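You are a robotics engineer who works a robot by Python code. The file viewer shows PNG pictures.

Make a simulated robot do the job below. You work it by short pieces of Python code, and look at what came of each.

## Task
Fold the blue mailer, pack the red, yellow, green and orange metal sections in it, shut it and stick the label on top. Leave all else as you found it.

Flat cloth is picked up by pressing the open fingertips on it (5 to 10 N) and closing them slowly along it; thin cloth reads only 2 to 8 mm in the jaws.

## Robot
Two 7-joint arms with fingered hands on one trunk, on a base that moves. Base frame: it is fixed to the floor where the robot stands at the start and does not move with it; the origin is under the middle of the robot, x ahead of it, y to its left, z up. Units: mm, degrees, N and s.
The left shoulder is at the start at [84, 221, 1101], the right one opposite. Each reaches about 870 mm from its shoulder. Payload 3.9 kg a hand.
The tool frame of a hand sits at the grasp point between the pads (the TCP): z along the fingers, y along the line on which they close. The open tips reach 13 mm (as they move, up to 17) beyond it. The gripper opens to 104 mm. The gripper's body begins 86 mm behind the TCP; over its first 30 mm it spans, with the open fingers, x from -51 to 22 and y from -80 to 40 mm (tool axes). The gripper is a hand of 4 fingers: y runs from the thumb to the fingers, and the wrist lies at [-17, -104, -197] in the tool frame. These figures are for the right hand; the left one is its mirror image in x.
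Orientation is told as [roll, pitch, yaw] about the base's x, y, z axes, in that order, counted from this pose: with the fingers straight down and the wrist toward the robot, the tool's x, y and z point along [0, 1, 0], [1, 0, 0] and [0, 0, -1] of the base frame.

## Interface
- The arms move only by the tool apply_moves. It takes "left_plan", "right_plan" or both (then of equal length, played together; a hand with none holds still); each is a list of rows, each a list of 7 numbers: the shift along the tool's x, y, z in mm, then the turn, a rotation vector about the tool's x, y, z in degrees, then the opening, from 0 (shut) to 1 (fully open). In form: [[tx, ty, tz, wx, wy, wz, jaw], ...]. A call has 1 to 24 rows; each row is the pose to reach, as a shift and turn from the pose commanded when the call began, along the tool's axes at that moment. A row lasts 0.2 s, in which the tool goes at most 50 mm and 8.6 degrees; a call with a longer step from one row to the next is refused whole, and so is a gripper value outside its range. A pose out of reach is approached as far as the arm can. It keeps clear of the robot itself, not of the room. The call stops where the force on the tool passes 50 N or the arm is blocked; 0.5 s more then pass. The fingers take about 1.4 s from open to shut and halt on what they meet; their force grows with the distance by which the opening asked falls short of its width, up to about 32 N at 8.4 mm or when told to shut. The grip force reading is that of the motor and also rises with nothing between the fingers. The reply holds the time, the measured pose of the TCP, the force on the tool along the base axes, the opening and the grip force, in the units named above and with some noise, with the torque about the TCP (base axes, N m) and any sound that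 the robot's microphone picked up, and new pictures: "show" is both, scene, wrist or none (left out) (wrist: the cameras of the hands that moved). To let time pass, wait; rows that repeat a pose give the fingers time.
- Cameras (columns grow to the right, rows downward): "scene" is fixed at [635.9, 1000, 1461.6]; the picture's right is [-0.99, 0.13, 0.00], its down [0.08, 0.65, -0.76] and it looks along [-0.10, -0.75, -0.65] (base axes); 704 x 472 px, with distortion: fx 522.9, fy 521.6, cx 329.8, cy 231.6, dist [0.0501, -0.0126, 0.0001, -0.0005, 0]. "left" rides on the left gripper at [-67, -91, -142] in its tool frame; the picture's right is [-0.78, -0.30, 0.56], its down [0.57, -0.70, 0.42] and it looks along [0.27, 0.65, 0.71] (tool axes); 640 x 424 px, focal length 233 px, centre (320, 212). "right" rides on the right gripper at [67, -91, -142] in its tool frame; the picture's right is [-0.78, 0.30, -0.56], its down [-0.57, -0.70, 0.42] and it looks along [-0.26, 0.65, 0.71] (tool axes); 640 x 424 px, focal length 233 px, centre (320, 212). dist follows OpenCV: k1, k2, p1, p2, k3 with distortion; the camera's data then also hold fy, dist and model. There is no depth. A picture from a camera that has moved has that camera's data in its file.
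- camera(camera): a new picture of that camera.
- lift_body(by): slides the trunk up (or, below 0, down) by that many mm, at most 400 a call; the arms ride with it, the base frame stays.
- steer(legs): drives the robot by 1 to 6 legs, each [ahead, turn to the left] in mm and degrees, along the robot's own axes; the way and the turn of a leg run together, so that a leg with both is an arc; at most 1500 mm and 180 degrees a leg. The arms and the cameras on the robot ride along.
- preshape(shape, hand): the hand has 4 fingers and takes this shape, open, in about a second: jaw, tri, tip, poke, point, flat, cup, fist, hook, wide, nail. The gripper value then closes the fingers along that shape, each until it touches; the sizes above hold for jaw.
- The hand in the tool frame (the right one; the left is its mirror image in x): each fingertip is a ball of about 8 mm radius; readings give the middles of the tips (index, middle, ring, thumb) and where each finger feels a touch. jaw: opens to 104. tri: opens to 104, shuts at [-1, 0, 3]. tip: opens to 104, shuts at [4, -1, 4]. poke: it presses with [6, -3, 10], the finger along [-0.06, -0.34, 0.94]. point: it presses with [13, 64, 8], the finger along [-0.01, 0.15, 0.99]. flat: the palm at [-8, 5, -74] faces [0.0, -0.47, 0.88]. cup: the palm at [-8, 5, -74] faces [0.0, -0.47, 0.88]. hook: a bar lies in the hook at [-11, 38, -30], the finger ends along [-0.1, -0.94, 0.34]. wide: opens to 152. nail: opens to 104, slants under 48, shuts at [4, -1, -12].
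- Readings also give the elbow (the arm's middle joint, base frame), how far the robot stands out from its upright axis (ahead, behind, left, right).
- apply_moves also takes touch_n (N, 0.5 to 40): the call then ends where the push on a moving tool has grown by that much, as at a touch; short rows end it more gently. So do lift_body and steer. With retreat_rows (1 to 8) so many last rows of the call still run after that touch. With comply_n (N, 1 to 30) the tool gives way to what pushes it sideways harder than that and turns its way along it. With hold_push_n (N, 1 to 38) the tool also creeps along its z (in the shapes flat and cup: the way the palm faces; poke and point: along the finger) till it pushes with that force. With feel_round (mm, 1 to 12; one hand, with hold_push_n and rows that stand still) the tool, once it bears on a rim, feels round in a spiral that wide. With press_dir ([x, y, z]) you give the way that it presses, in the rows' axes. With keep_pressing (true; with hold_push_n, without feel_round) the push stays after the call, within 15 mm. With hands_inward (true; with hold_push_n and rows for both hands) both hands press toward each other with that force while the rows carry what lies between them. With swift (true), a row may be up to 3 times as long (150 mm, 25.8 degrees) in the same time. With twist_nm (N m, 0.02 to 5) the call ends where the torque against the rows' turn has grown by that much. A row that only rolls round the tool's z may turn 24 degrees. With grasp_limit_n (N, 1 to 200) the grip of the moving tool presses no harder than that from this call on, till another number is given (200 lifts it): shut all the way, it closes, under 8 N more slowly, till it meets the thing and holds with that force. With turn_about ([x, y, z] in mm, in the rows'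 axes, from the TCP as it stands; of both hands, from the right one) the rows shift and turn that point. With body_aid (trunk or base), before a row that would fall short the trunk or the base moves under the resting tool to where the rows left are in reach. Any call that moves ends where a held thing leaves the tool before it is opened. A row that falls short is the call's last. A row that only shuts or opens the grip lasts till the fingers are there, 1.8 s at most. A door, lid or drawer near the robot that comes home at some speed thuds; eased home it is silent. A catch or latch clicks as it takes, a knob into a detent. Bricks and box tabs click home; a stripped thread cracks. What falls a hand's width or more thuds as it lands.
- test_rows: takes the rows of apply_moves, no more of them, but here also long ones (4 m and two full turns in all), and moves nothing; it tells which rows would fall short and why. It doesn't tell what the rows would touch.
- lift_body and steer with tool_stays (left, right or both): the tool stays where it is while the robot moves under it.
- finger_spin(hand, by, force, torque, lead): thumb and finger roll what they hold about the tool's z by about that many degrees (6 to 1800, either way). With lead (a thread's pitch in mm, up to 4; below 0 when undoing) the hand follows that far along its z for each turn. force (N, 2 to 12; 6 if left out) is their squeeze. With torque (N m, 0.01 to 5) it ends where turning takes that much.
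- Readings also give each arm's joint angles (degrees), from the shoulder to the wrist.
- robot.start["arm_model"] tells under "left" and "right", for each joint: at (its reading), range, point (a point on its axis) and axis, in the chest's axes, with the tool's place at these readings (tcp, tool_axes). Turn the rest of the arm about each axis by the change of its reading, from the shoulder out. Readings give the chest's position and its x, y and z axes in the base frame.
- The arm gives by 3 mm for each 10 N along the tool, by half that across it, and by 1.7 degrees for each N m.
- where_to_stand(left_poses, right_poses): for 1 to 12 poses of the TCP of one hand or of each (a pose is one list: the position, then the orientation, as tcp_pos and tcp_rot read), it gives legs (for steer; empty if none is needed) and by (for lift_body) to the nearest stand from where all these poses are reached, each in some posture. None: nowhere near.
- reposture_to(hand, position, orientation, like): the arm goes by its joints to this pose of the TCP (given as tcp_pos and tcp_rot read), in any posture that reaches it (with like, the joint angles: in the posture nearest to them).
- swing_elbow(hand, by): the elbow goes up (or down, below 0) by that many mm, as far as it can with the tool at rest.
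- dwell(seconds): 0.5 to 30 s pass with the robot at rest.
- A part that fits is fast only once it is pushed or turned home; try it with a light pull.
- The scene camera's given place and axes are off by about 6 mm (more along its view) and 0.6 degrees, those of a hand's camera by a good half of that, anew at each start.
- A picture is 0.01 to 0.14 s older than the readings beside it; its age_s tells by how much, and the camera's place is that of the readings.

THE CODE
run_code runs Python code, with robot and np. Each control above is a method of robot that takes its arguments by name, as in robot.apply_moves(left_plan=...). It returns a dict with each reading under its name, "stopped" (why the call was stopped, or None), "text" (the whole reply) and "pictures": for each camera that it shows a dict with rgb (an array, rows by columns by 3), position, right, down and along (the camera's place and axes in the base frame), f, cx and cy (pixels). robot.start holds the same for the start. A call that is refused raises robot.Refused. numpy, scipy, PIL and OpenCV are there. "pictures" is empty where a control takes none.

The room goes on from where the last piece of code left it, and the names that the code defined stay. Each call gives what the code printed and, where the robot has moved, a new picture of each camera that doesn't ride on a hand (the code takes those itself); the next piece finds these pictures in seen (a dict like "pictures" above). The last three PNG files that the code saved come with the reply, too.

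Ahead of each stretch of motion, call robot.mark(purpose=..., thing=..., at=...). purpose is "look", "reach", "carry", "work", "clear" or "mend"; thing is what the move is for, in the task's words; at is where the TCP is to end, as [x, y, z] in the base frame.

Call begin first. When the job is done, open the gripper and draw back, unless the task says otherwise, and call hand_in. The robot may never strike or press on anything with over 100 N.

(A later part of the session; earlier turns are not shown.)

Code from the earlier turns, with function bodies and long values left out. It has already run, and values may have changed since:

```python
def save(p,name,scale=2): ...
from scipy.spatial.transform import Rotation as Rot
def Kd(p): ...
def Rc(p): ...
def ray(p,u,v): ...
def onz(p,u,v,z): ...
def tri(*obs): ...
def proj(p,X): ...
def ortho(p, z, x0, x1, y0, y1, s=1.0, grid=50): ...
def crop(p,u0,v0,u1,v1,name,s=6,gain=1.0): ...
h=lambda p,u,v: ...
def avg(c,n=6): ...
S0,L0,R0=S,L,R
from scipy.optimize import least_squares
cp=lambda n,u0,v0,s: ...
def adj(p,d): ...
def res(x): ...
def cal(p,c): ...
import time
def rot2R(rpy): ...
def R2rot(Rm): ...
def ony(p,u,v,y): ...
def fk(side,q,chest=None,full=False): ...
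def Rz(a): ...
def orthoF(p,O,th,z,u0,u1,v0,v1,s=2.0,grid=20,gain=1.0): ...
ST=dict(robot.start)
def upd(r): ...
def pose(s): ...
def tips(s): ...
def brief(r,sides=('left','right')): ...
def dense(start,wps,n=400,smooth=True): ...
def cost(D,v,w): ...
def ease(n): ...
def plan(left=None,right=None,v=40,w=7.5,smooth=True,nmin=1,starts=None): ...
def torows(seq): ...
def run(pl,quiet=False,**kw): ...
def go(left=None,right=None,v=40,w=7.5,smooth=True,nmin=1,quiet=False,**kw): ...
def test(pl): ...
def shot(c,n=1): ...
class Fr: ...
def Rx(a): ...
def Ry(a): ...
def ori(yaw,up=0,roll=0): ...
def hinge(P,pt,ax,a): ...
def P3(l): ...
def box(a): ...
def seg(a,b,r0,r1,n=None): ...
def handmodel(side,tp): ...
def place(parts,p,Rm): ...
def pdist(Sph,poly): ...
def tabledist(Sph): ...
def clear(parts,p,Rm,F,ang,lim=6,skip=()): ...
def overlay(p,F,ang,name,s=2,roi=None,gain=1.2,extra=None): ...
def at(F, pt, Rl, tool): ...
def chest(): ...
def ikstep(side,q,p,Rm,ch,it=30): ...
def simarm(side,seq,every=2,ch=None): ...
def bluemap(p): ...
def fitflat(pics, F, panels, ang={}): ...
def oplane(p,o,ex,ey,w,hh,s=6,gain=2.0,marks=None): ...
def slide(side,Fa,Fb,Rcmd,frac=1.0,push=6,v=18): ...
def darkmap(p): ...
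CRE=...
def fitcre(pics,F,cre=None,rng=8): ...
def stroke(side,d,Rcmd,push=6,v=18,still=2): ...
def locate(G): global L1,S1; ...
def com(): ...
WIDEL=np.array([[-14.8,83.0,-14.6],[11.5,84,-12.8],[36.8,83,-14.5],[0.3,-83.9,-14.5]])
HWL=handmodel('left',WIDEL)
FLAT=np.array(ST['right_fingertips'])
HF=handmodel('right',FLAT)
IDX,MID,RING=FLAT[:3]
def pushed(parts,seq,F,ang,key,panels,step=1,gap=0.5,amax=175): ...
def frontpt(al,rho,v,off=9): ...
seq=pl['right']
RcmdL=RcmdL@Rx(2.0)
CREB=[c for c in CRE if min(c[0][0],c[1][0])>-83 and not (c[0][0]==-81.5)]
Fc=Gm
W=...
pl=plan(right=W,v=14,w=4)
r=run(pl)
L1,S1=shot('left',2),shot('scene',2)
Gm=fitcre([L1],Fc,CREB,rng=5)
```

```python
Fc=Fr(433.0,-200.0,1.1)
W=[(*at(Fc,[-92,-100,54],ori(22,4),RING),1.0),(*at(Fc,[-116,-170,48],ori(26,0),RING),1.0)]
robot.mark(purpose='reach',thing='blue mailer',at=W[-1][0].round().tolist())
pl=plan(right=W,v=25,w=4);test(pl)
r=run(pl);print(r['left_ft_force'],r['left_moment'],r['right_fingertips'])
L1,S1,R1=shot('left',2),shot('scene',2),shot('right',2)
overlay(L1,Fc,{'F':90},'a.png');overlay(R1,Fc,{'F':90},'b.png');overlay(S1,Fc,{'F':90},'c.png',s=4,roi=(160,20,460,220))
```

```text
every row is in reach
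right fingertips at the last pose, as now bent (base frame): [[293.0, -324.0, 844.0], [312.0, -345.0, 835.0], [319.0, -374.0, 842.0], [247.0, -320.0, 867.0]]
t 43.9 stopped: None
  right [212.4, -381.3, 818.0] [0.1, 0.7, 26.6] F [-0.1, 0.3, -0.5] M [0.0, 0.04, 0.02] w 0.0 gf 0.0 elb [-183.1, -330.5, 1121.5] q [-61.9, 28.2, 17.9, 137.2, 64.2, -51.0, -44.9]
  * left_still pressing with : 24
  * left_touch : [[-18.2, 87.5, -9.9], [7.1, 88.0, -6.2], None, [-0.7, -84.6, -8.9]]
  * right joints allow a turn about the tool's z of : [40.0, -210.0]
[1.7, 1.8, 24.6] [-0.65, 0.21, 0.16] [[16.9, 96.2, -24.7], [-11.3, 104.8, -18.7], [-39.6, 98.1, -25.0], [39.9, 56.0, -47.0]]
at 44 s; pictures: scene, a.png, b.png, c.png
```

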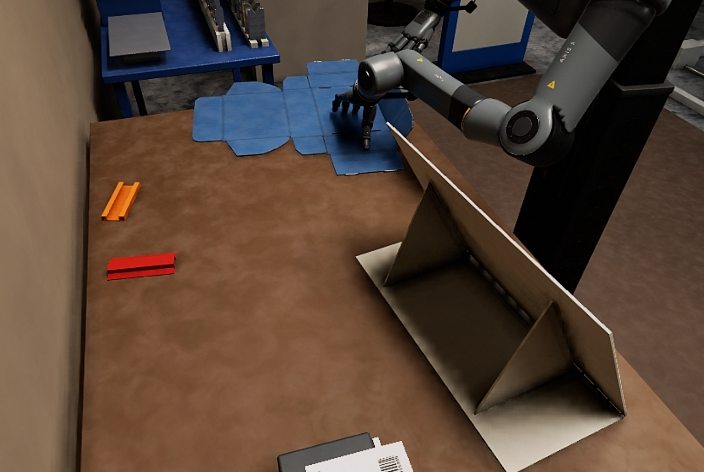

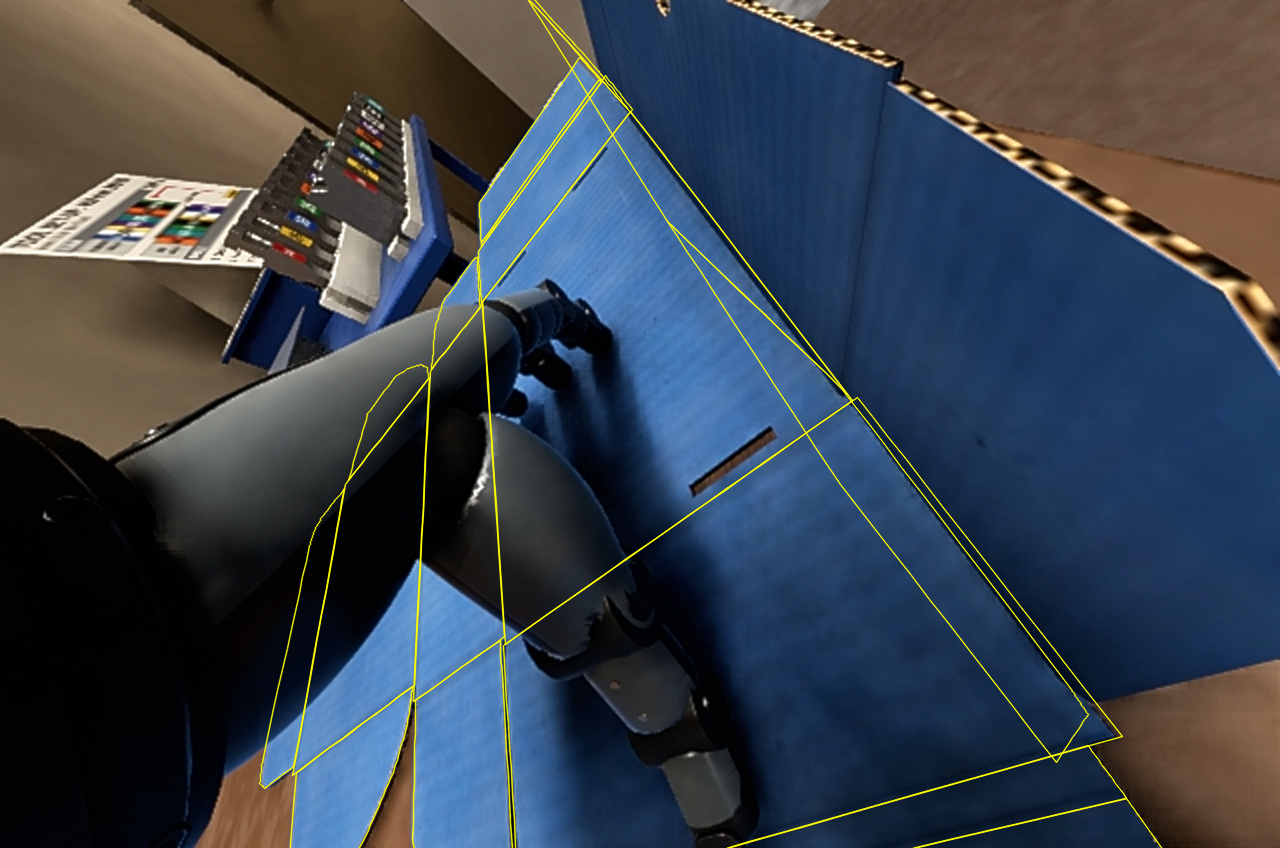

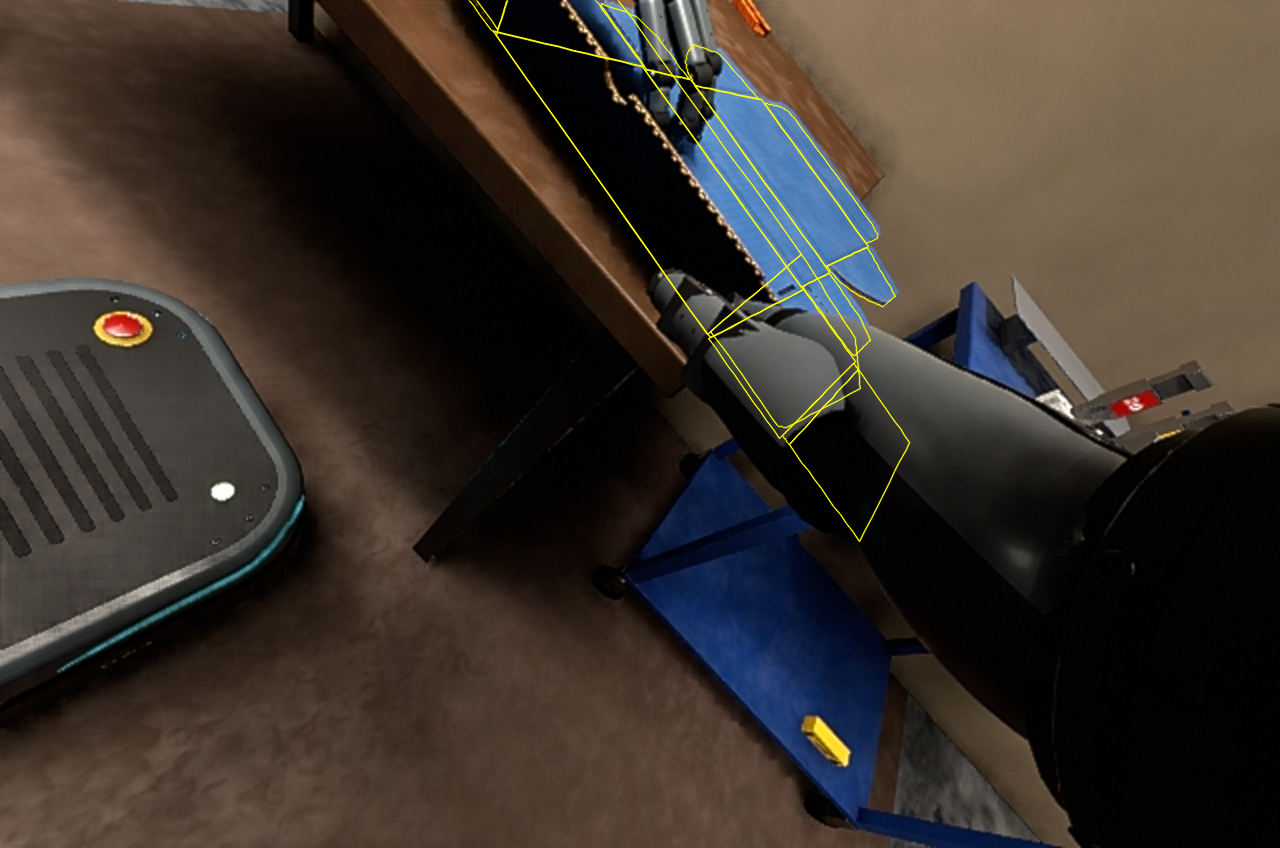

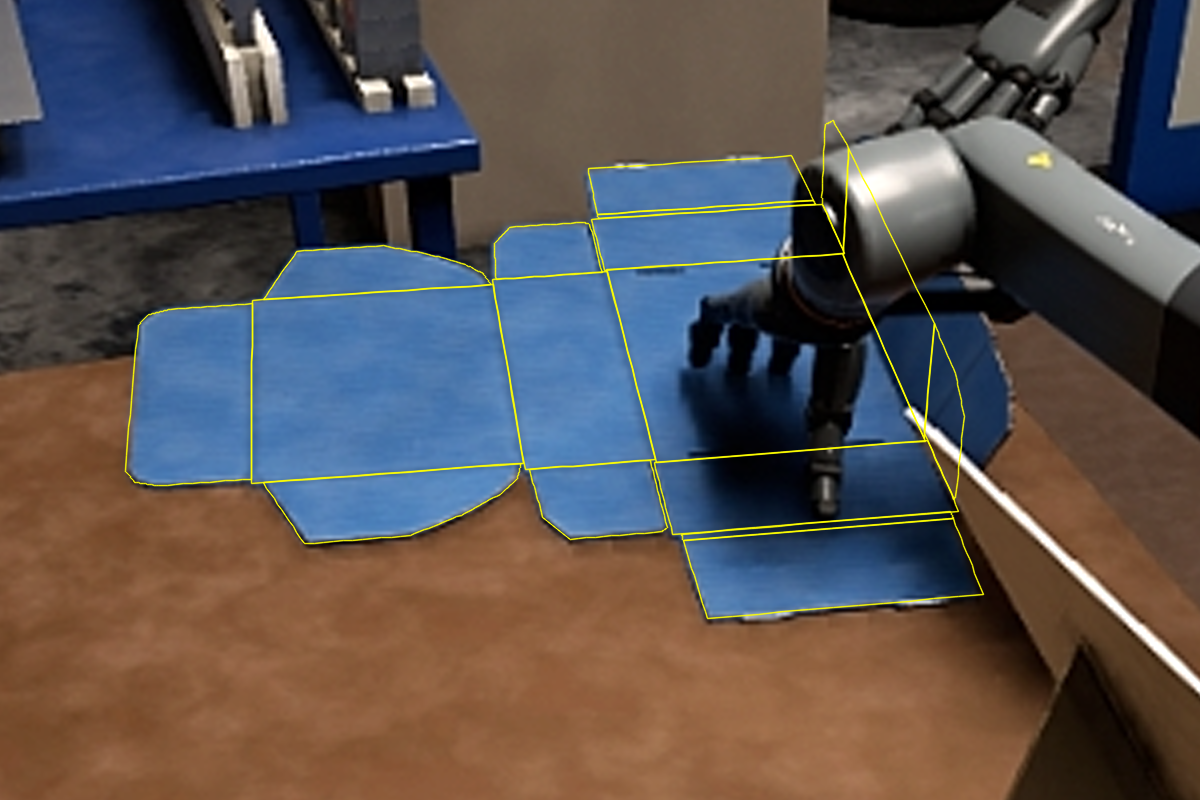

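```python
def rotm(ax,a):
    c,s=np.cos(np.radians(a)),np.sin(np.radians(a))
    if ax[0]: s*=ax[0];return np.array([[1,0,0],[0,c,-s],[0,s,c]])
    s*=ax[1];return np.array([[c,0,s],[0,1,0],[-s,0,c]])
def hinge(P,pt,ax,a): return (P-pt)@rotm(ax,a).T+pt if a else P
def fitang(obs_,F,ang,keys):
    # obs_: (pic,panel,vertex index,u,v)
    def res(x):
        a=dict(ang);a.update(zip(keys,x));B=box(a)
        return np.concatenate([proj(p,F.w(B[k][i]))[0]-[u,v] for p,k,i,u,v in obs_])
    s=least_squares(res,[ang.get(k,45) for k in keys]);return dict(zip(keys,s.x.round(1))),s.fun.round(1)
print(fitang([(L1,'eFL',5,890/2,82/2),(L1,'eFL',4,1226/2,290/2)],Fc,{'F':63},['F']))
def crs(a,b): return np.array([a[1]*b[2]-a[2]*b[1],a[2]*b[0]-a[0]*b[2],a[0]*b[1]-a[1]*b[0]])
def pdist(Sph,poly):
    E=np.roll(poly,-1,0)-poly;n=crs(E[0],E[1]);n/=np.linalg.norm(n);X=Sph[:,:3]
    D=X[:,None,:]-poly[None];h=D[:,0]@n;M=np.array([crs(n,e) for e in E])
    ins=((D*M).sum(2)>=0).all(1);t=np.clip((D*E).sum(2)/(E*E).sum(1),0,1)
    dm=np.sqrt((((D-t[...,None]*E)**2).sum(2)).min(1))
    return np.where(ins,abs(h),dm)-Sph[:,3]
CL={'F':243,'B':243,'lid':228,'T':218,'eFR':72,'eFL':72,'eBR':72,'eBL':72,'dR':150,'dL':150,'oR':163,'oL':163,'iR':80,'iL':80}
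def qsim(hands,F,ang,keys,panels,rest=None,sub=4,every=1,yl=58):
    # hands: list of (parts,seq); frictionless quasi-static crease model
    a=dict(ang);rest=dict(rest or {k:ang.get(k,0) for k in keys});n=max(len(s) for _,s in hands);kk=np.array([CL[k]/243*.22 for k in keys])
    for i in range(1,n):
        for f in np.arange(1,sub+1)/sub:
            Ss=[];nm=[]
            for j,(parts,seq) in enumerate(hands):
                A_,B_=seq[min(i-1,len(seq)-1)],seq[min(i,len(seq)-1)]
                for k,v in parts.items():
                    v=v[::2] if len(v)%2 else v[1::2]
                    Ss.append(np.c_[F.l((v[:,:3]@A_[1].T+A_[0])*(1-f)+(v[:,:3]@B_[1].T+B_[0])*f),v[:,3]+1.2]);nm+=['%d%s'%(j,k)]*len(v)
            Sph=np.concatenate(Ss);B=box(a);near={k:np.where(pdist(Sph,B[k])<25)[0] for k in panels};near={k:v for k,v in near.items() if len(v)}
            r0=np.array([rest[k] for k in keys])
            def res(x):
                b=dict(a);b.update(zip(keys,x));B=box(b)
                return np.concatenate([np.sqrt(kk)*np.radians(x-r0)]+[np.minimum(pdist(Sph[ix],B[k]),0)*.15 for k,ix in near.items()])
            x=np.array([a.get(k,0.) for k in keys],float)
            for it in range(8):
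                r_=res(x);J=np.array([(res(x+e*.05)-r_)/.05 for e in np.eye(len(x))]).T
                dx=-np.linalg.solve(J.T@J+1e-4*np.eye(len(x)),J.T@r_);dx*=min(1,2.5/max(abs(dx).max(),1e-9));x+=dx
                if abs(dx).max()<.1:break
            a.update(zip(keys,x))
            for k in keys: rest[k]=np.clip(rest[k],a[k]-yl,a[k]+yl)
        if i%every==0 or i==n-1:
            B=box(a);c=sorted({nm[j]+'-'+k for k,ix in near.items() for j in ix[pdist(Sph[ix],B[k])<.3]})
            print(i,{k:round(a[k]) for k in keys},' '.join(c),'tab %.0f'%tabledist(np.c_[F.w(Sph[:,:3]),Sph[:,3]-1.2][[m[0]=='0' for m in nm]]).min())
    return a,rest
THB=FLAT[3]
def backpt(al,rho,v,off=10):
    a=np.radians(al);return [81.5+rho*np.cos(a)+off*np.sin(a),v,rho*np.sin(a)-off*np.cos(a)]
hold2=(*at(Fc,[-50,110,6.5],ori(-80,0,24),(WIDEL[0]+WIDEL[3])/2),1.0)
print(Fc.l(WIDEL@hold2[1].T+hold2[0]),clear(HWL,*hold2[:2],Fc,{'F':63},12,skip=('base','oL','sL','iL')))
Wa=[(*at(Fc,q,ori(y,u),THB),1.0) for q,y,u in[([-150,-215,80],30,0),([-40,-260,90],36,0),([125,-235,50],40,0),([135,-222,-8],40,0),([140,-190,-22],40,0),([146,-116,-20],40,0)]]
Wb=[(*at(Fc,backpt(a,66,v),ori(y,u),THB),1.0) for a,v,y,u in[(10,-113,42,0),(25,-111,50,0),(45,-107,62,0),(65,-103,73,0),(90,-100,82,2),(110,-98,86,6),(130,-96,86,12),(150,-96,86,18)]]
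pl=plan(right=Wa+Wb,v=20);print(len(pl['right']));test(pl)
t0=time.time()
a,rest=qsim([(HF,pl['right']),(HWL,[hold2])],Fc,{'F':63},['B','lid','eBR','dR','oR','eFR','dL'],['B','lid','eBR','dR','oR','iR','eFR','dL','T'],sub=3)
print(time.time()-t0)
```

```text
({'F': np.float64(63.1)}, array([-10.4,  -4.1,   4. ,  -1.6]))
[[-42.3  26.6   3.5]
 [-17.8  29.9  12.5]
 [  4.1  34.8  24.4]
 [-57.7 193.4   9.5]] index-table:-3 middle-table:6 thumb-table:3
43
every row is in reach
right fingertips at the last pose, as now bent (base frame): [[492.0, -252.0, 833.0], [520.0, -243.0, 831.0], [548.0, -252.0, 834.0], [465.0, -295.0, 842.0]]
1 {'B': 0, 'lid': 0, 'eBR': 0, 'dR': 0, 'oR': 0, 'eFR': 0, 'dL': 0}  tab 35
2 {'B': 0, 'lid': 0, 'eBR': 0, 'dR': 0, 'oR': 0, 'eFR': 0, 'dL': 0} 0ring-eFR tab 40
3 {'B': 0, 'lid': 0, 'eBR': 0, 'dR': 0, 'oR': 0, 'eFR': 0, 'dL': 0}  tab 51
4 {'B': 0, 'lid': 0, 'eBR': 0, 'dR': 0, 'oR': 0, 'eFR': 5, 'dL': 0} 0middle-eFR tab 58
5 {'B': 0, 'lid': 0, 'eBR': 0, 'dR': 0, 'oR': 0, 'eFR': 1, 'dL': 0}  tab 69
6 {'B': 0, 'lid': 0, 'eBR': 0, 'dR': 0, 'oR': 0, 'eFR': 0, 'dL': 0} 0index-eFR tab 81
7 {'B': 0, 'lid': 0, 'eBR': 0, 'dR': 0, 'oR': 0, 'eFR': 0, 'dL': 0}  tab 93
8 {'B': 0, 'lid': 0, 'eBR': 0, 'dR': 0, 'oR': 0, 'eFR': 0, 'dL': 0}  tab 104
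9 {'B': 0, 'lid': 0, 'eBR': 0, 'dR': 0, 'oR': 0, 'eFR': 0, 'dL': 0}  tab 115
10 {'B': 0, 'lid': 0, 'eBR': 0, 'dR': 0, 'oR': 0, 'eFR': 0, 'dL': 0}  tab 124
11 {'B': 0, 'lid': 0, 'eBR': 0, 'dR': 0, 'oR': 0, 'eFR': 0, 'dL': 0}  tab 132
12 {'B': 0, 'lid': 0, 'eBR': 0, 'dR': 0, 'oR': 0, 'eFR': 0, 'dL': 0}  tab 139
13 {'B': 0, 'lid': 0, 'eBR': 0, 'dR': 0, 'oR': 0, 'eFR': 0, 'dL': 0}  tab 143
14 {'B': 0, 'lid': 0, 'eBR': 0, 'dR': 0, 'oR': 0, 'eFR': 0, 'dL': 0}  tab 145
15 {'B': 0, 'lid': 0, 'eBR': 0, 'dR': 0, 'oR': 0, 'eFR': 0, 'dL': 0}  tab 146
16 {'B': 0, 'lid': 0, 'eBR': 0, 'dR': 0, 'oR': 0, 'eFR': 0, 'dL': 0}  tab 146
17 {'B': 0, 'lid': 0, 'eBR': 0, 'dR': 0, 'oR': 0, 'eFR': 0, 'dL': 0}  tab 146
18 {'B': 0, 'lid': 0, 'eBR': 0, 'dR': 0, 'oR': 0, 'eFR': 0, 'dL': 0}  tab 145
19 {'B': 0, 'lid': 0, 'eBR': 0, 'dR': 0, 'oR': 0, 'eFR': 0, 'dL': 0}  tab 143
20 {'B': 0, 'lid': 0, 'eBR': 0, 'dR': 0, 'oR': 0, 'eFR': 0, 'dL': 0}  tab 141
21 {'B': 0, 'lid': 0, 'eBR': 0, 'dR': 0, 'oR': 0, 'eFR': 0, 'dL': 0}  tab 137
22 {'B': 0, 'lid': 0, 'eBR': 0, 'dR': 0, 'oR': 0, 'eFR': 0, 'dL': 0}  tab 131
23 {'B': 0, 'lid': 0, 'eBR': 0, 'dR': 0, 'oR': 0, 'eFR': 0, 'dL': 0}  tab 124
24 {'B': 0, 'lid': 0, 'eBR': 0, 'dR': 0, 'oR': 0, 'eFR': 0, 'dL': 0}  tab 121
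25 {'B': 0, 'lid': 0, 'eBR': 0, 'dR': 0, 'oR': 0, 'eFR': 0, 'dL': 0}  tab 116
26 {'B': 0, 'lid': 0, 'eBR': 0, 'dR': 0, 'oR': 0, 'eFR': 0, 'dL': 0}  tab 103
27 {'B': 0, 'lid': 0, 'eBR': 0, 'dR': 0, 'oR': 0, 'eFR': 0, 'dL': 0}  tab 85
28 {'B': -23, 'lid': 3, 'eBR': 17, 'dR': 12, 'oR': 0, 'eFR': 0, 'dL': 0} 0index-dR 0index-eBR 0thumb-eBR tab 65
29 {'B': -26, 'lid': 7, 'eBR': 22, 'dR': 36, 'oR': 0, 'eFR': 0, 'dL': 0} 0index-dR 0index-eBR 0palm-eBR 0thumb-eBR tab 46
30 {'B': -19, 'lid': 7, 'eBR': 24, 'dR': 53, 'oR': 0, 'eFR': 0, 'dL': 0} 0index-dR 0index-eBR 0palm-eBR 0thumb-eBR tab 27
31 {'B': -35, 'lid': 67, 'eBR': 29, 'dR': 80, 'oR': 0, 'eFR': 0, 'dL': 0} 0index-dR 0index-lid 0palm-eBR 0thumb-dR 0thumb-eBR tab 11
32 {'B': -13, 'lid': 32, 'eBR': 11, 'dR': 124, 'oR': 0, 'eFR': 0, 'dL': 0} 0index-dR 0index-lid tab 8
33 {'B': -24, 'lid': 53, 'eBR': 1, 'dR': 111, 'oR': 0, 'eFR': 0, 'dL': 0} 0index-dR 0index-lid 0middle-dR 0middle-lid tab -1
34 {'B': -23, 'lid': 54, 'eBR': 0, 'dR': 113, 'oR': 0, 'eFR': 0, 'dL': 0} 0index-dR 0middle-dR 0middle-lid 0ring-dR 0ring-lid tab 4
35 {'B': -2, 'lid': 16, 'eBR': 0, 'dR': 125, 'oR': 0, 'eFR': 0, 'dL': 0} 0index-dR 0middle-dR 0middle-lid 0ring-dR 0ring-lid tab 10
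36 {'B': -1, 'lid': 6, 'eBR': 0, 'dR': 125, 'oR': 0, 'eFR': 0, 'dL': 0} 0middle-dR 0ring-dR tab 21
37 {'B': -2, 'lid': 12, 'eBR': 0, 'dR': 118, 'oR': 0, 'eFR': 0, 'dL': 0}  tab 32
38 {'B': 0, 'lid': 9, 'eBR': 0, 'dR': 80, 'oR': 0, 'eFR': 0, 'dL': 0}  tab 37
39 {'B': 0, 'lid': 9, 'eBR': 0, 'dR': 80, 'oR': 0, 'eFR': 0, 'dL': 0}  tab 37
40 {'B': 0, 'lid': 9, 'eBR': 0, 'dR': 80, 'oR': 0, 'eFR': 0, 'dL': 0}  tab 33
41 {'B': 0, 'lid': 9, 'eBR': 0, 'dR': 80, 'oR': 0, 'eFR': 0, 'dL': 0}  tab 28
42 {'B': 0, 'lid': 9, 'eBR': 0, 'dR': 80, 'oR': 0, 'eFR': 0, 'dL': 0}  tab 25
3.2883663177490234
at 44 s; pictures: scene
```

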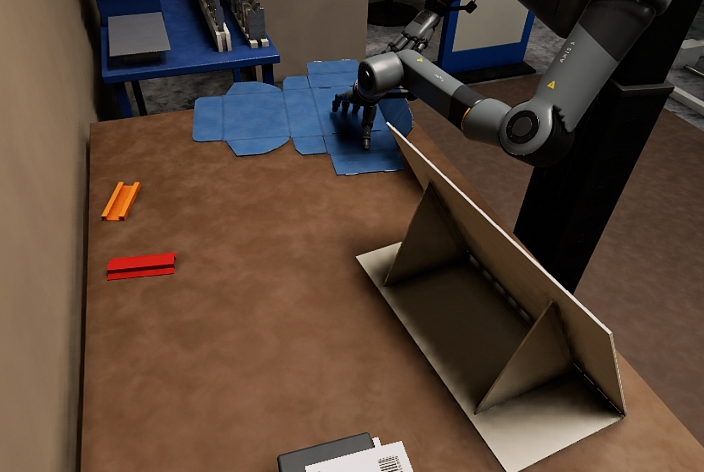

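```python
DF=np.array([0,.742,.67])
def orf(yaw,up,pron,side='right'): return ori(yaw,up)@Rot.from_rotvec(DF*np.radians(-pron if side=='right' else pron)).as_matrix()
def qsim(hands,F,ang,keys,panels,rest=None,sub=4,every=1,yl=58,start=1):
    a=dict(ang);rest=dict(rest or {k:ang.get(k,0) for k in keys});n=max(len(s) for _,s in hands);kk=np.array([CL[k]/243*.22 for k in keys])
    for i in range(1,n):
        for f in np.arange(1,sub+1)/sub:
            Ss=[];nm=[]
            for j,(parts,seq) in enumerate(hands):
                A_,B_=seq[min(i-1,len(seq)-1)],seq[min(i,len(seq)-1)]
                for k,v in parts.items():
                    Ss.append(np.c_[F.l((v[:,:3]@A_[1].T+A_[0])*(1-f)+(v[:,:3]@B_[1].T+B_[0])*f),v[:,3]+1.2]);nm+=['%d%s'%(j,k)]*len(v)
            Sph=np.concatenate(Ss);B=box(a);near={k:np.where(pdist(Sph,B[k])<22)[0] for k in panels};near={k:v for k,v in near.items() if len(v)}
            r0=np.array([rest[k] for k in keys])
            def res(x):
                b=dict(a);b.update(zip(keys,x));B=box(b)
                return np.concatenate([np.sqrt(kk)*np.radians(x-r0)]+[np.minimum(pdist(Sph[ix],B[k]),0)*.15 for k,ix in near.items()])
            x=np.array([a.get(k,0.) for k in keys],float);lo=np.array([0 if k in('B','F','oL') else -170 for k in keys])
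            for it in range(8):
                r_=res(x);J=np.array([(res(x+e*.05)-r_)/.05 for e in np.eye(len(x))]).T
                dx=-np.linalg.solve(J.T@J+1e-4*np.eye(len(x)),J.T@r_);dx*=min(1,2.5/max(abs(dx).max(),1e-9));x=np.maximum(x+dx,lo)
                if abs(dx).max()<.1:break
            a.update(zip(keys,x))
            for k in keys: rest[k]=np.clip(rest[k],a[k]-yl,a[k]+yl)
        B=box(a);c=sorted({nm[j]+'-'+k for k,ix in near.items() for j in ix[pdist(Sph[ix],B[k])<.3]})
        tb=tabledist(np.c_[F.w(Sph[:,:3]),Sph[:,3]-1.2][[m[0]=='0' for m in nm]]).min()
        if (c or tb<10 or i==n-1): print(i,' '.join('%s=%d'%(k,a[k]) for k in keys),'|',' '.join(c),'| tab %.0f'%tb)
    return a,rest
Wa=[(*at(Fc,q,orf(y,u,pr),IDX),1.0) for q,y,u,pr in[([-150,-205,75],30,0,0),([-90,-245,85],42,0,0),([60,-262,70],66,0,10),([140,-255,25],76,4,20),([146,-238,-35],78,6,20),([146,-190,-68],78,8,20),([146,-116,-68],78,8,20),([146,-111,-30],78,6,22)]]
Wb=[(*at(Fc,backpt(a,63,v,9),orf(y,u,pr),IDX),1.0) for a,v,y,u,pr in[(10,-109,80,6,25),(25,-105,82,6,35),(45,-100,85,6,50),(65,-96,88,6,62),(90,-92,92,5,70),(110,-90,94,4,72),(130,-90,94,2,72),(150,-90,94,0,72)]]
pl=plan(right=Wa+Wb,v=22);print(len(pl['right']))
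ch=chest();ch2=(ch[0]-[0,0,130],ch[1]);simarm('right',pl['right'],4,ch2)
a,rest=qsim([(HF,pl['right']),(HWL,[hold2])],Fc,{'F':63},['B','lid','eBR','dR','oR','eFR','dL'],['B','lid','eBR','dR','oR','iR','eFR','dL','T'],sub=4)
```

```text
50
0 [ 212.4 -381.3  818. ] q [-66.  23.  41. 144.  78. -68. -38.] e 82 elb [-202. -307. 1010.] wr [ 100. -487.  980.]
4 [ 212.8 -445.3  840.6] q [-64.  33.  53. 143.  94. -71. -44.] e 0 elb [-186. -356. 1026.] wr [ 131. -511. 1038.]
8 [ 254.3 -510.6  856.3] q [-54.  48.  55. 125. 103. -78. -53.] e 0 elb [-128. -425. 1025.] wr [ 183. -589. 1053.]
12 [ 336.5 -538.   857.3] q [-38.  63.  44. 108. 106. -81. -62.] e 0 elb [ -42. -480. 1033.] wr [ 278. -626. 1054.]
16 [ 422.1 -554.2  852.6] q [-15.  74.  22.  89. 110. -83. -76.] e 0 elb [  53. -504. 1047.] wr [ 375. -648. 1050.]
20 [ 508.  -558.6  843.5] q [ 19.  71.  -2.  66. 104. -91. -92.] e 0 elb [ 161. -488. 1039.] wr [ 471. -657. 1040.]
24 [ 589.  -551.2  813.9] q [  61.   54.  -19.   13.   88.  -97. -125.] e 10 elb [ 280. -426. 1060.] wr [ 545. -652. 1009.]
28 [ 610.5 -528.4  736.3] q [  35.   55.  -13.   48.   97.  -93. -115.] e 96 elb [ 200. -455.  995.] wr [ 527. -582.  959.]
32 [ 609.3 -455.2  700.9] q [  54.   42.  -15.   13.   90.  -88. -131.] e 13 elb [ 279. -395.  997.] wr [ 565. -572.  888.]
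36 [ 610.3 -401.7  738.4] q [ 170.    3.   16.    2.  130. -115. -172.] e 1335 elb [  91.  -39. 1389.] wr [ 194.  211. 1614.]
40 [ 632.  -383.1  811.3] q [ 170.  -23.  -53.    2.  101. -115. -172.] e 1036 elb [  90.   47. 1289.] wr [ 196.  302. 1509.]
44 [ 627.1 -348.2  871.4] q [ 170.   36.   13.    2.  160. -115. -172.] e 1268 elb [  93. -178. 1442.] wr [ 169.  -65. 1764.]
48 [ 558.9 -329.1  871.8] q [ 170.   18.  -40.    2.  115. -115. -172.] e 975 elb [  98. -156. 1438.] wr [ 230. -135. 1764.]
49 [ 554.  -328.8  866.8] q [ 170.   44.    1.    2.  151. -115. -172.] e 1192 elb [  89. -238. 1443.] wr [ 180. -210. 1779.]
35 B=5 lid=0 eBR=10 dR=0 oR=0 eFR=0 dL=0 | 0palm-eBR | tab 7
36 B=15 lid=-11 eBR=16 dR=11 oR=0 eFR=0 dL=0 | 0palm-eBR 0ring-dR | tab 2
37 B=19 lid=-2 eBR=25 dR=22 oR=0 eFR=0 dL=0 | 0index-eBR 0palm-eBR 0ring-dR | tab -0
38 B=35 lid=-5 eBR=21 dR=17 oR=0 eFR=0 dL=0 | 0index-eBR 0palm-dR | tab 4
39 B=44 lid=-5 eBR=18 dR=19 oR=0 eFR=0 dL=0 | 0index-eBR 0palm-dR | tab 12
40 B=52 lid=6 eBR=15 dR=10 oR=0 eFR=0 dL=0 | 0index-eBR 0palm-dR | tab 19
41 B=59 lid=4 eBR=10 dR=6 oR=0 eFR=0 dL=0 | 0index-eBR 0palm-dR | tab 27
42 B=65 lid=1 eBR=4 dR=5 oR=0 eFR=0 dL=0 | 0index-B 0index-dR 0index-eBR 0palm-dR | tab 35
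43 B=72 lid=3 eBR=-2 dR=9 oR=0 eFR=0 dL=0 | 0index-B 0index-dR | tab 43
44 B=80 lid=6 eBR=0 dR=9 oR=0 eFR=0 dL=0 | 0index-dR | tab 51
45 B=92 lid=5 eBR=0 dR=1 oR=0 eFR=0 dL=0 | 0index-B 0index-dR 0index-lid | tab 57
46 B=108 lid=-3 eBR=0 dR=0 oR=0 eFR=0 dL=0 | 0index-B | tab 56
47 B=127 lid=-34 eBR=0 dR=0 oR=0 eFR=0 dL=0 | 0index-B | tab 49
48 B=143 lid=-13 eBR=0 dR=0 oR=0 eFR=0 dL=-7 | 0index-B 1wrist-dL | tab 39
49 B=149 lid=-26 eBR=0 dR=0 oR=0 eFR=0 dL=0 | 0index-B 1palm-lid 1wrist-dL | tab 33
at 44 s; pictures: none, as the robot has not moved
```

```python
print('leg foot',onz(R1,425/2,556/2,0),'cart wheels',onz(R1,608/2,590/2,0),onz(R1,692/2,470/2,0),onz(R1,822/2,815/2,0))
for z in(200,250,300): print(z,[onz(R1,u/2,v/2,z).round() for u,v in[(125,328),(222,492),(302,495),(290,440),(200,312),(100,280),(62,668),(240,572)]])
Rprev=None
save(R1,'a.png')
print(ST['stands out'],ST['trunk travel left (down, up)'])
```

```text
leg foot [ 364.5 -298.4    0. ] cart wheels [ 648.4 -582.3    0. ] [1097.  -491.8    0. ] [  799.2 -1337.2     0. ]
200 [array([152., 151., 200.]), array([ 149., -106.,  200.]), array([ 219., -151.,  200.]), array([242., -70., 200.]), array([232., 156., 200.]), array([156., 228., 200.]), array([ -28., -218.,  200.]), array([ 124., -210.,  200.])]
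250 [array([148., 117., 250.]), array([ 145., -122.,  250.]), array([ 212., -165.,  250.]), array([233., -89., 250.]), array([223., 123., 250.]), array([152., 189., 250.]), array([ -20., -227.,  250.]), array([ 122., -220.,  250.])]
300 [array([145.,  84., 300.]), array([ 142., -139.,  300.]), array([ 204., -178.,  300.]), array([ 223., -108.,  300.]), array([214.,  89., 300.]), array([148., 151., 300.]), array([ -12., -237.,  300.]), array([ 120., -230.,  300.])]
[483.0, 249.0, 372.0, 494.0] [-698.0, 242.0]
at 44 s; pictures: a.png
```

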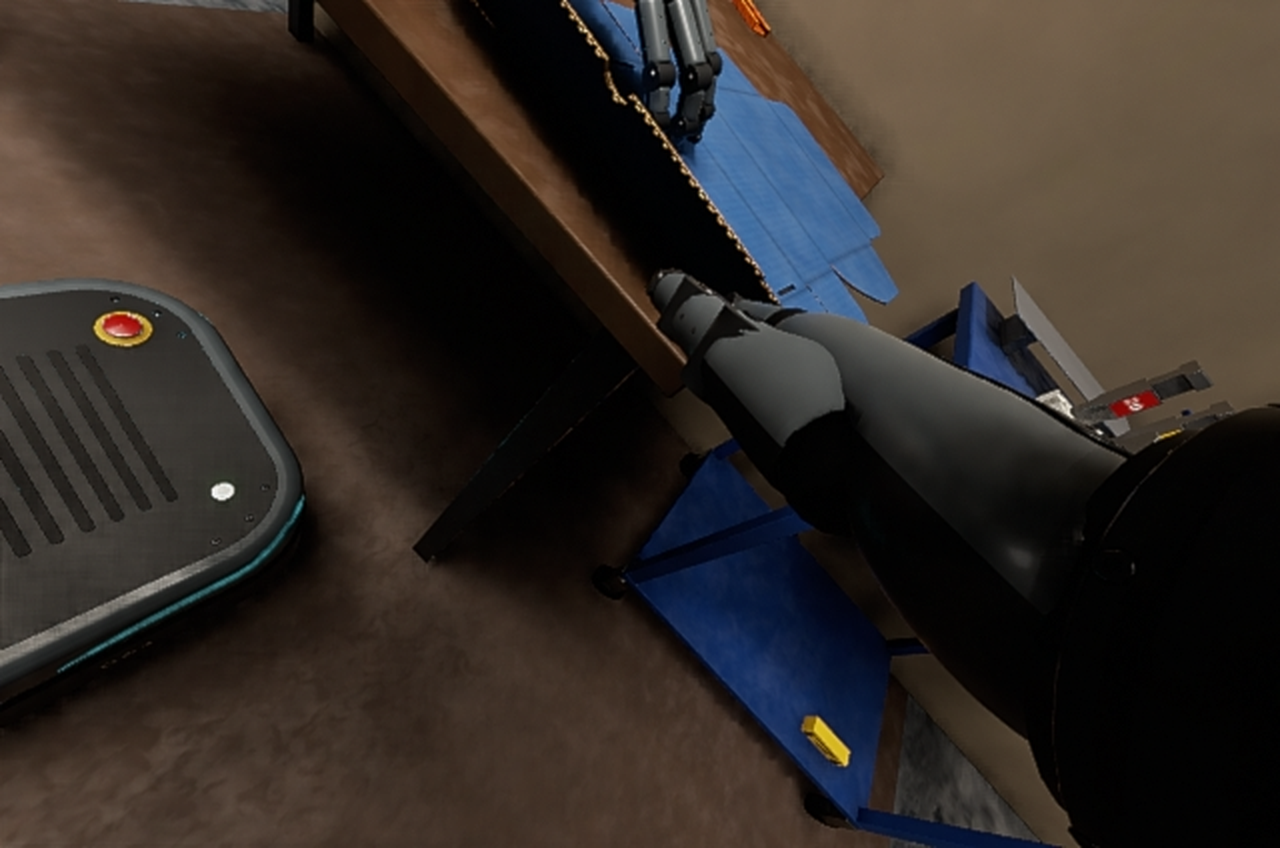

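```python
def simarm(side,seq,every=2,ch=None,q=None):
    q=ST[side+'_joint angles'] if q is None else q;worst=0
    for i,(p,Rm,_) in enumerate(seq):
        q,e,pts=ikstep(side,q,p,Rm,ch or chest());worst=max(worst,e)
        if i%every==0 or i==len(seq)-1 or e>1: print(i,p.round(),'q',q.round(0),'e %.0f'%e,'elb',pts[3].round(0),'wr',pts[5].round(0))
        if e>60:break
    return q
wR=(*at(Fc,[-70,-255,95],orf(52,0,0),IDX),1.0)
Wa=[(*at(Fc,q,orf(y,u,pr),IDX),1.0) for q,y,u,pr in[([60,-240,62],66,-3,8),([138,-220,20],74,-3,15),([146,-196,-20],76,0,18),([146,-150,-60],76,4,20),([146,-120,-60],76,6,20),([146,-115,-30],76,6,22)]]
Wb=[(*at(Fc,backpt(a,63,v,9),orf(y,u,pr),IDX),1.0) for a,v,y,u,pr in[(10,-114,78,6,24),(25,-106,82,6,35),(45,-100,85,6,50),(65,-96,88,6,62),(90,-92,92,5,70),(110,-90,94,4,72),(130,-90,94,2,72),(150,-90,94,0,72)]]
p1=plan(right=[(*at(Fc,[-160,-185,70],orf(32,0,0),IDX),1.0),wR]);q=simarm('right',p1['right'],3);test(p1)
ch=chest();ch2=(ch[0]+[100,0,-90],ch[1])
pl=plan(right=Wa+Wb,v=22,starts={'right':wR});simarm('right',pl['right'],4,ch2,q)
a,rest=qsim([(HF,pl['right']),(HWL,[hold2])],Fc,{'F':63},['B','lid','eBR','dR','oR','eFR','dL'],['B','lid','eBR','dR','oR','iR','eFR','dL','T'],sub=4)
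simarm('left',[hold2,hold2],1,ch2)
```

```text
0 [ 212. -381.  818.] q [-62.  28.  18. 138.  65. -51. -45.] e 0 elb [-186. -327. 1125.] wr [ 129. -442. 1016.]
3 [ 210. -474.  849.] q [-59.  39.  35. 125.  91. -62. -63.] e 0 elb [-160. -383. 1141.] wr [ 136. -550. 1046.]
6 [ 305. -538.  867.] q [-37.  57.  30. 102. 100. -74. -73.] e 0 elb [ -51. -462. 1128.] wr [ 252. -630. 1064.]
7 [ 324. -543.  868.] q [-32.  59.  27.  98. 101. -76. -74.] e 0 elb [ -30. -470. 1127.] wr [ 274. -637. 1065.]
every row is in reach
right fingertips at the last pose, as now bent (base frame): [[371.0, -457.0, 895.0], [399.0, -466.0, 889.0], [417.0, -489.0, 895.0], [328.0, -475.0, 917.0]]
0 [ 324. -543.  868.] q [-53.  52.  52. 113. 109. -85. -74.] e 0 elb [ -17. -439. 1075.] wr [ 274. -637. 1065.]
4 [ 391. -542.  862.] q [-43.  61.  43. 107. 108. -84. -77.] e 0 elb [  37. -472. 1074.] wr [ 350. -635. 1061.]
8 [ 477. -538.  845.] q [-24.  71.  24.  97. 107. -82. -83.] e 0 elb [ 118. -497. 1076.] wr [ 445. -627. 1047.]
12 [ 560. -527.  821.] q [  1.  70.   3.  83. 103. -83. -92.] e 0 elb [ 202. -494. 1058.] wr [ 532. -615. 1024.]
16 [ 603. -491.  761.] q [  12.   61.   -7.   73.   98.  -82. -105.] e 0 elb [ 248. -469. 1022.] wr [ 573. -590.  959.]
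20 [ 605. -423.  713.] q [   9.   54.   -8.   77.   98.  -76. -106.] e 0 elb [ 239. -452.  990.] wr [ 568. -539.  900.]
24 [ 615. -402.  783.] q [   7.   58.   -4.   88.  101.  -79. -105.] e 0 elb [ 229. -466. 1008.] wr [ 575. -522.  967.]
28 [ 637. -368.  841.] q [   7.   59.    0.   95.  104.  -81. -127.] e 0 elb [ 228. -467. 1010.] wr [ 579. -499. 1012.]
32 [ 594. -330.  886.] q [  -3.   60.   10.  109.  109.  -85. -146.] e 0 elb [ 188. -475. 1013.] wr [ 539. -476. 1046.]
35 [ 554. -329.  867.] q [ -13.   60.   13.  117.  105.  -83. -147.] e 0 elb [ 147. -476. 1016.] wr [ 499. -463. 1036.]
16 B=0 lid=0 eBR=1 dR=0 oR=0 eFR=0 dL=0 | 0index-eBR | tab 88
17 B=0 lid=0 eBR=1 dR=0 oR=0 eFR=0 dL=0 | 0index-eBR | tab 75
20 B=3 lid=0 eBR=3 dR=0 oR=0 eFR=0 dL=0 | 0palm-eBR | tab 27
21 B=5 lid=0 eBR=14 dR=0 oR=0 eFR=0 dL=0 | 0palm-eBR 0ring-dR | tab 10
22 B=9 lid=0 eBR=27 dR=20 oR=0 eFR=0 dL=0 | 0palm-eBR 0ring-dR | tab 7
23 B=20 lid=0 eBR=27 dR=21 oR=0 eFR=0 dL=0 | 0index-eBR 0palm-eBR 0ring-dR | tab 5
24 B=36 lid=2 eBR=23 dR=10 oR=0 eFR=0 dL=0 | 0index-eBR 0palm-dR 0ring-dR | tab 9
25 B=44 lid=1 eBR=18 dR=15 oR=0 eFR=0 dL=0 | 0index-eBR 0palm-dR | tab 13
26 B=51 lid=6 eBR=15 dR=10 oR=0 eFR=0 dL=0 | 0index-eBR 0palm-dR | tab 19
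27 B=57 lid=8 eBR=13 dR=5 oR=0 eFR=0 dL=0 | 0index-B 0index-dR 0index-eBR 0palm-dR | tab 27
28 B=65 lid=2 eBR=3 dR=5 oR=0 eFR=0 dL=0 | 0index-B 0index-dR 0index-eBR 0palm-dR | tab 35
29 B=72 lid=2 eBR=-1 dR=9 oR=0 eFR=0 dL=0 | 0index-B 0index-dR | tab 43
30 B=80 lid=6 eBR=0 dR=9 oR=0 eFR=0 dL=0 | 0index-dR | tab 51
31 B=92 lid=5 eBR=0 dR=1 oR=0 eFR=0 dL=0 | 0index-B 0index-dR 0index-lid | tab 57
32 B=108 lid=-3 eBR=0 dR=-1 oR=0 eFR=0 dL=0 | 0index-B | tab 56
33 B=127 lid=-24 eBR=0 dR=-3 oR=0 eFR=0 dL=0 | 0index-B | tab 49
34 B=142 lid=-14 eBR=0 dR=0 oR=0 eFR=0 dL=-2 | 0index-B 1wrist-dL | tab 39
35 B=149 lid=-26 eBR=0 dR=0 oR=0 eFR=0 dL=0 | 0index-B 1palm-lid 1wrist-dL | tab 33
0 [393. -89. 794.] q [  7.  25. -77. 131. -11. -71.  -2.] e 0 elb [214. 320. 883.] wr [310.   1. 980.]
1 [393. -89. 794.] q [  7.  25. -77. 131. -11. -71.  -2.] e 0 elb [214. 320. 883.] wr [310.   1. 980.]
at 44 s; pictures: scene
```

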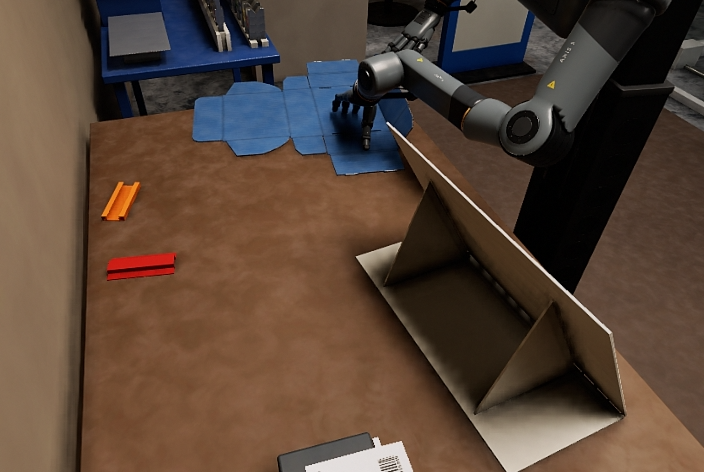

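```python
S_=cal(S0,'scene')
for y in(80,120,150): print('chest corners',y,ony(S_,529,100,y).round(),ony(S_,490,45,y).round())
print('rack feet',[onz(S1,u,v,805).round() for u,v in[(252,47),(268,46),(219,51),(231,50),(279,55),(103,77)]])
for n in('S',):
    crop(S1,180,0,300,70,'a.png',10,1.5)
crop(L1,0,30,260,200,'b.png',5,1.5)
for dx,dz in[(0,-130),(50,-90),(60,-60),(80,-50)]:
    qq=np.array(q);m=[]
    for p_,Rm_,_ in pl['right']:
        qq,e,pts=ikstep('right',qq,p_,Rm_,(ch[0]+[dx,0,dz],ch[1]));m.append((qq[3],e))
    print(dx,dz,np.min(m,0)[0],np.max(m,0)[1])
```

```text
chest corners 80 [109.  80. 940.] [ 216.   80. 1060.]
chest corners 120 [132. 120. 963.] [ 234.  120. 1077.]
chest corners 150 [149. 150. 980.] [ 248.  150. 1090.]
rack feet [array([ 671., -592.,  805.]), array([ 622., -594.,  805.]), array([ 770., -574.,  805.]), array([ 734., -577.,  805.]), array([ 592., -524.,  805.]), array([1078., -432.,  805.])]
0 -130 39.88240600246962 0.16032660075627897
50 -90 56.93026823758371 0.15685304473187323
60 -60 53.770609120550766 0.15283732862896326
80 -50 58.87482822764004 0.1380599239498799
at 44 s; pictures: a.png, b.png
```

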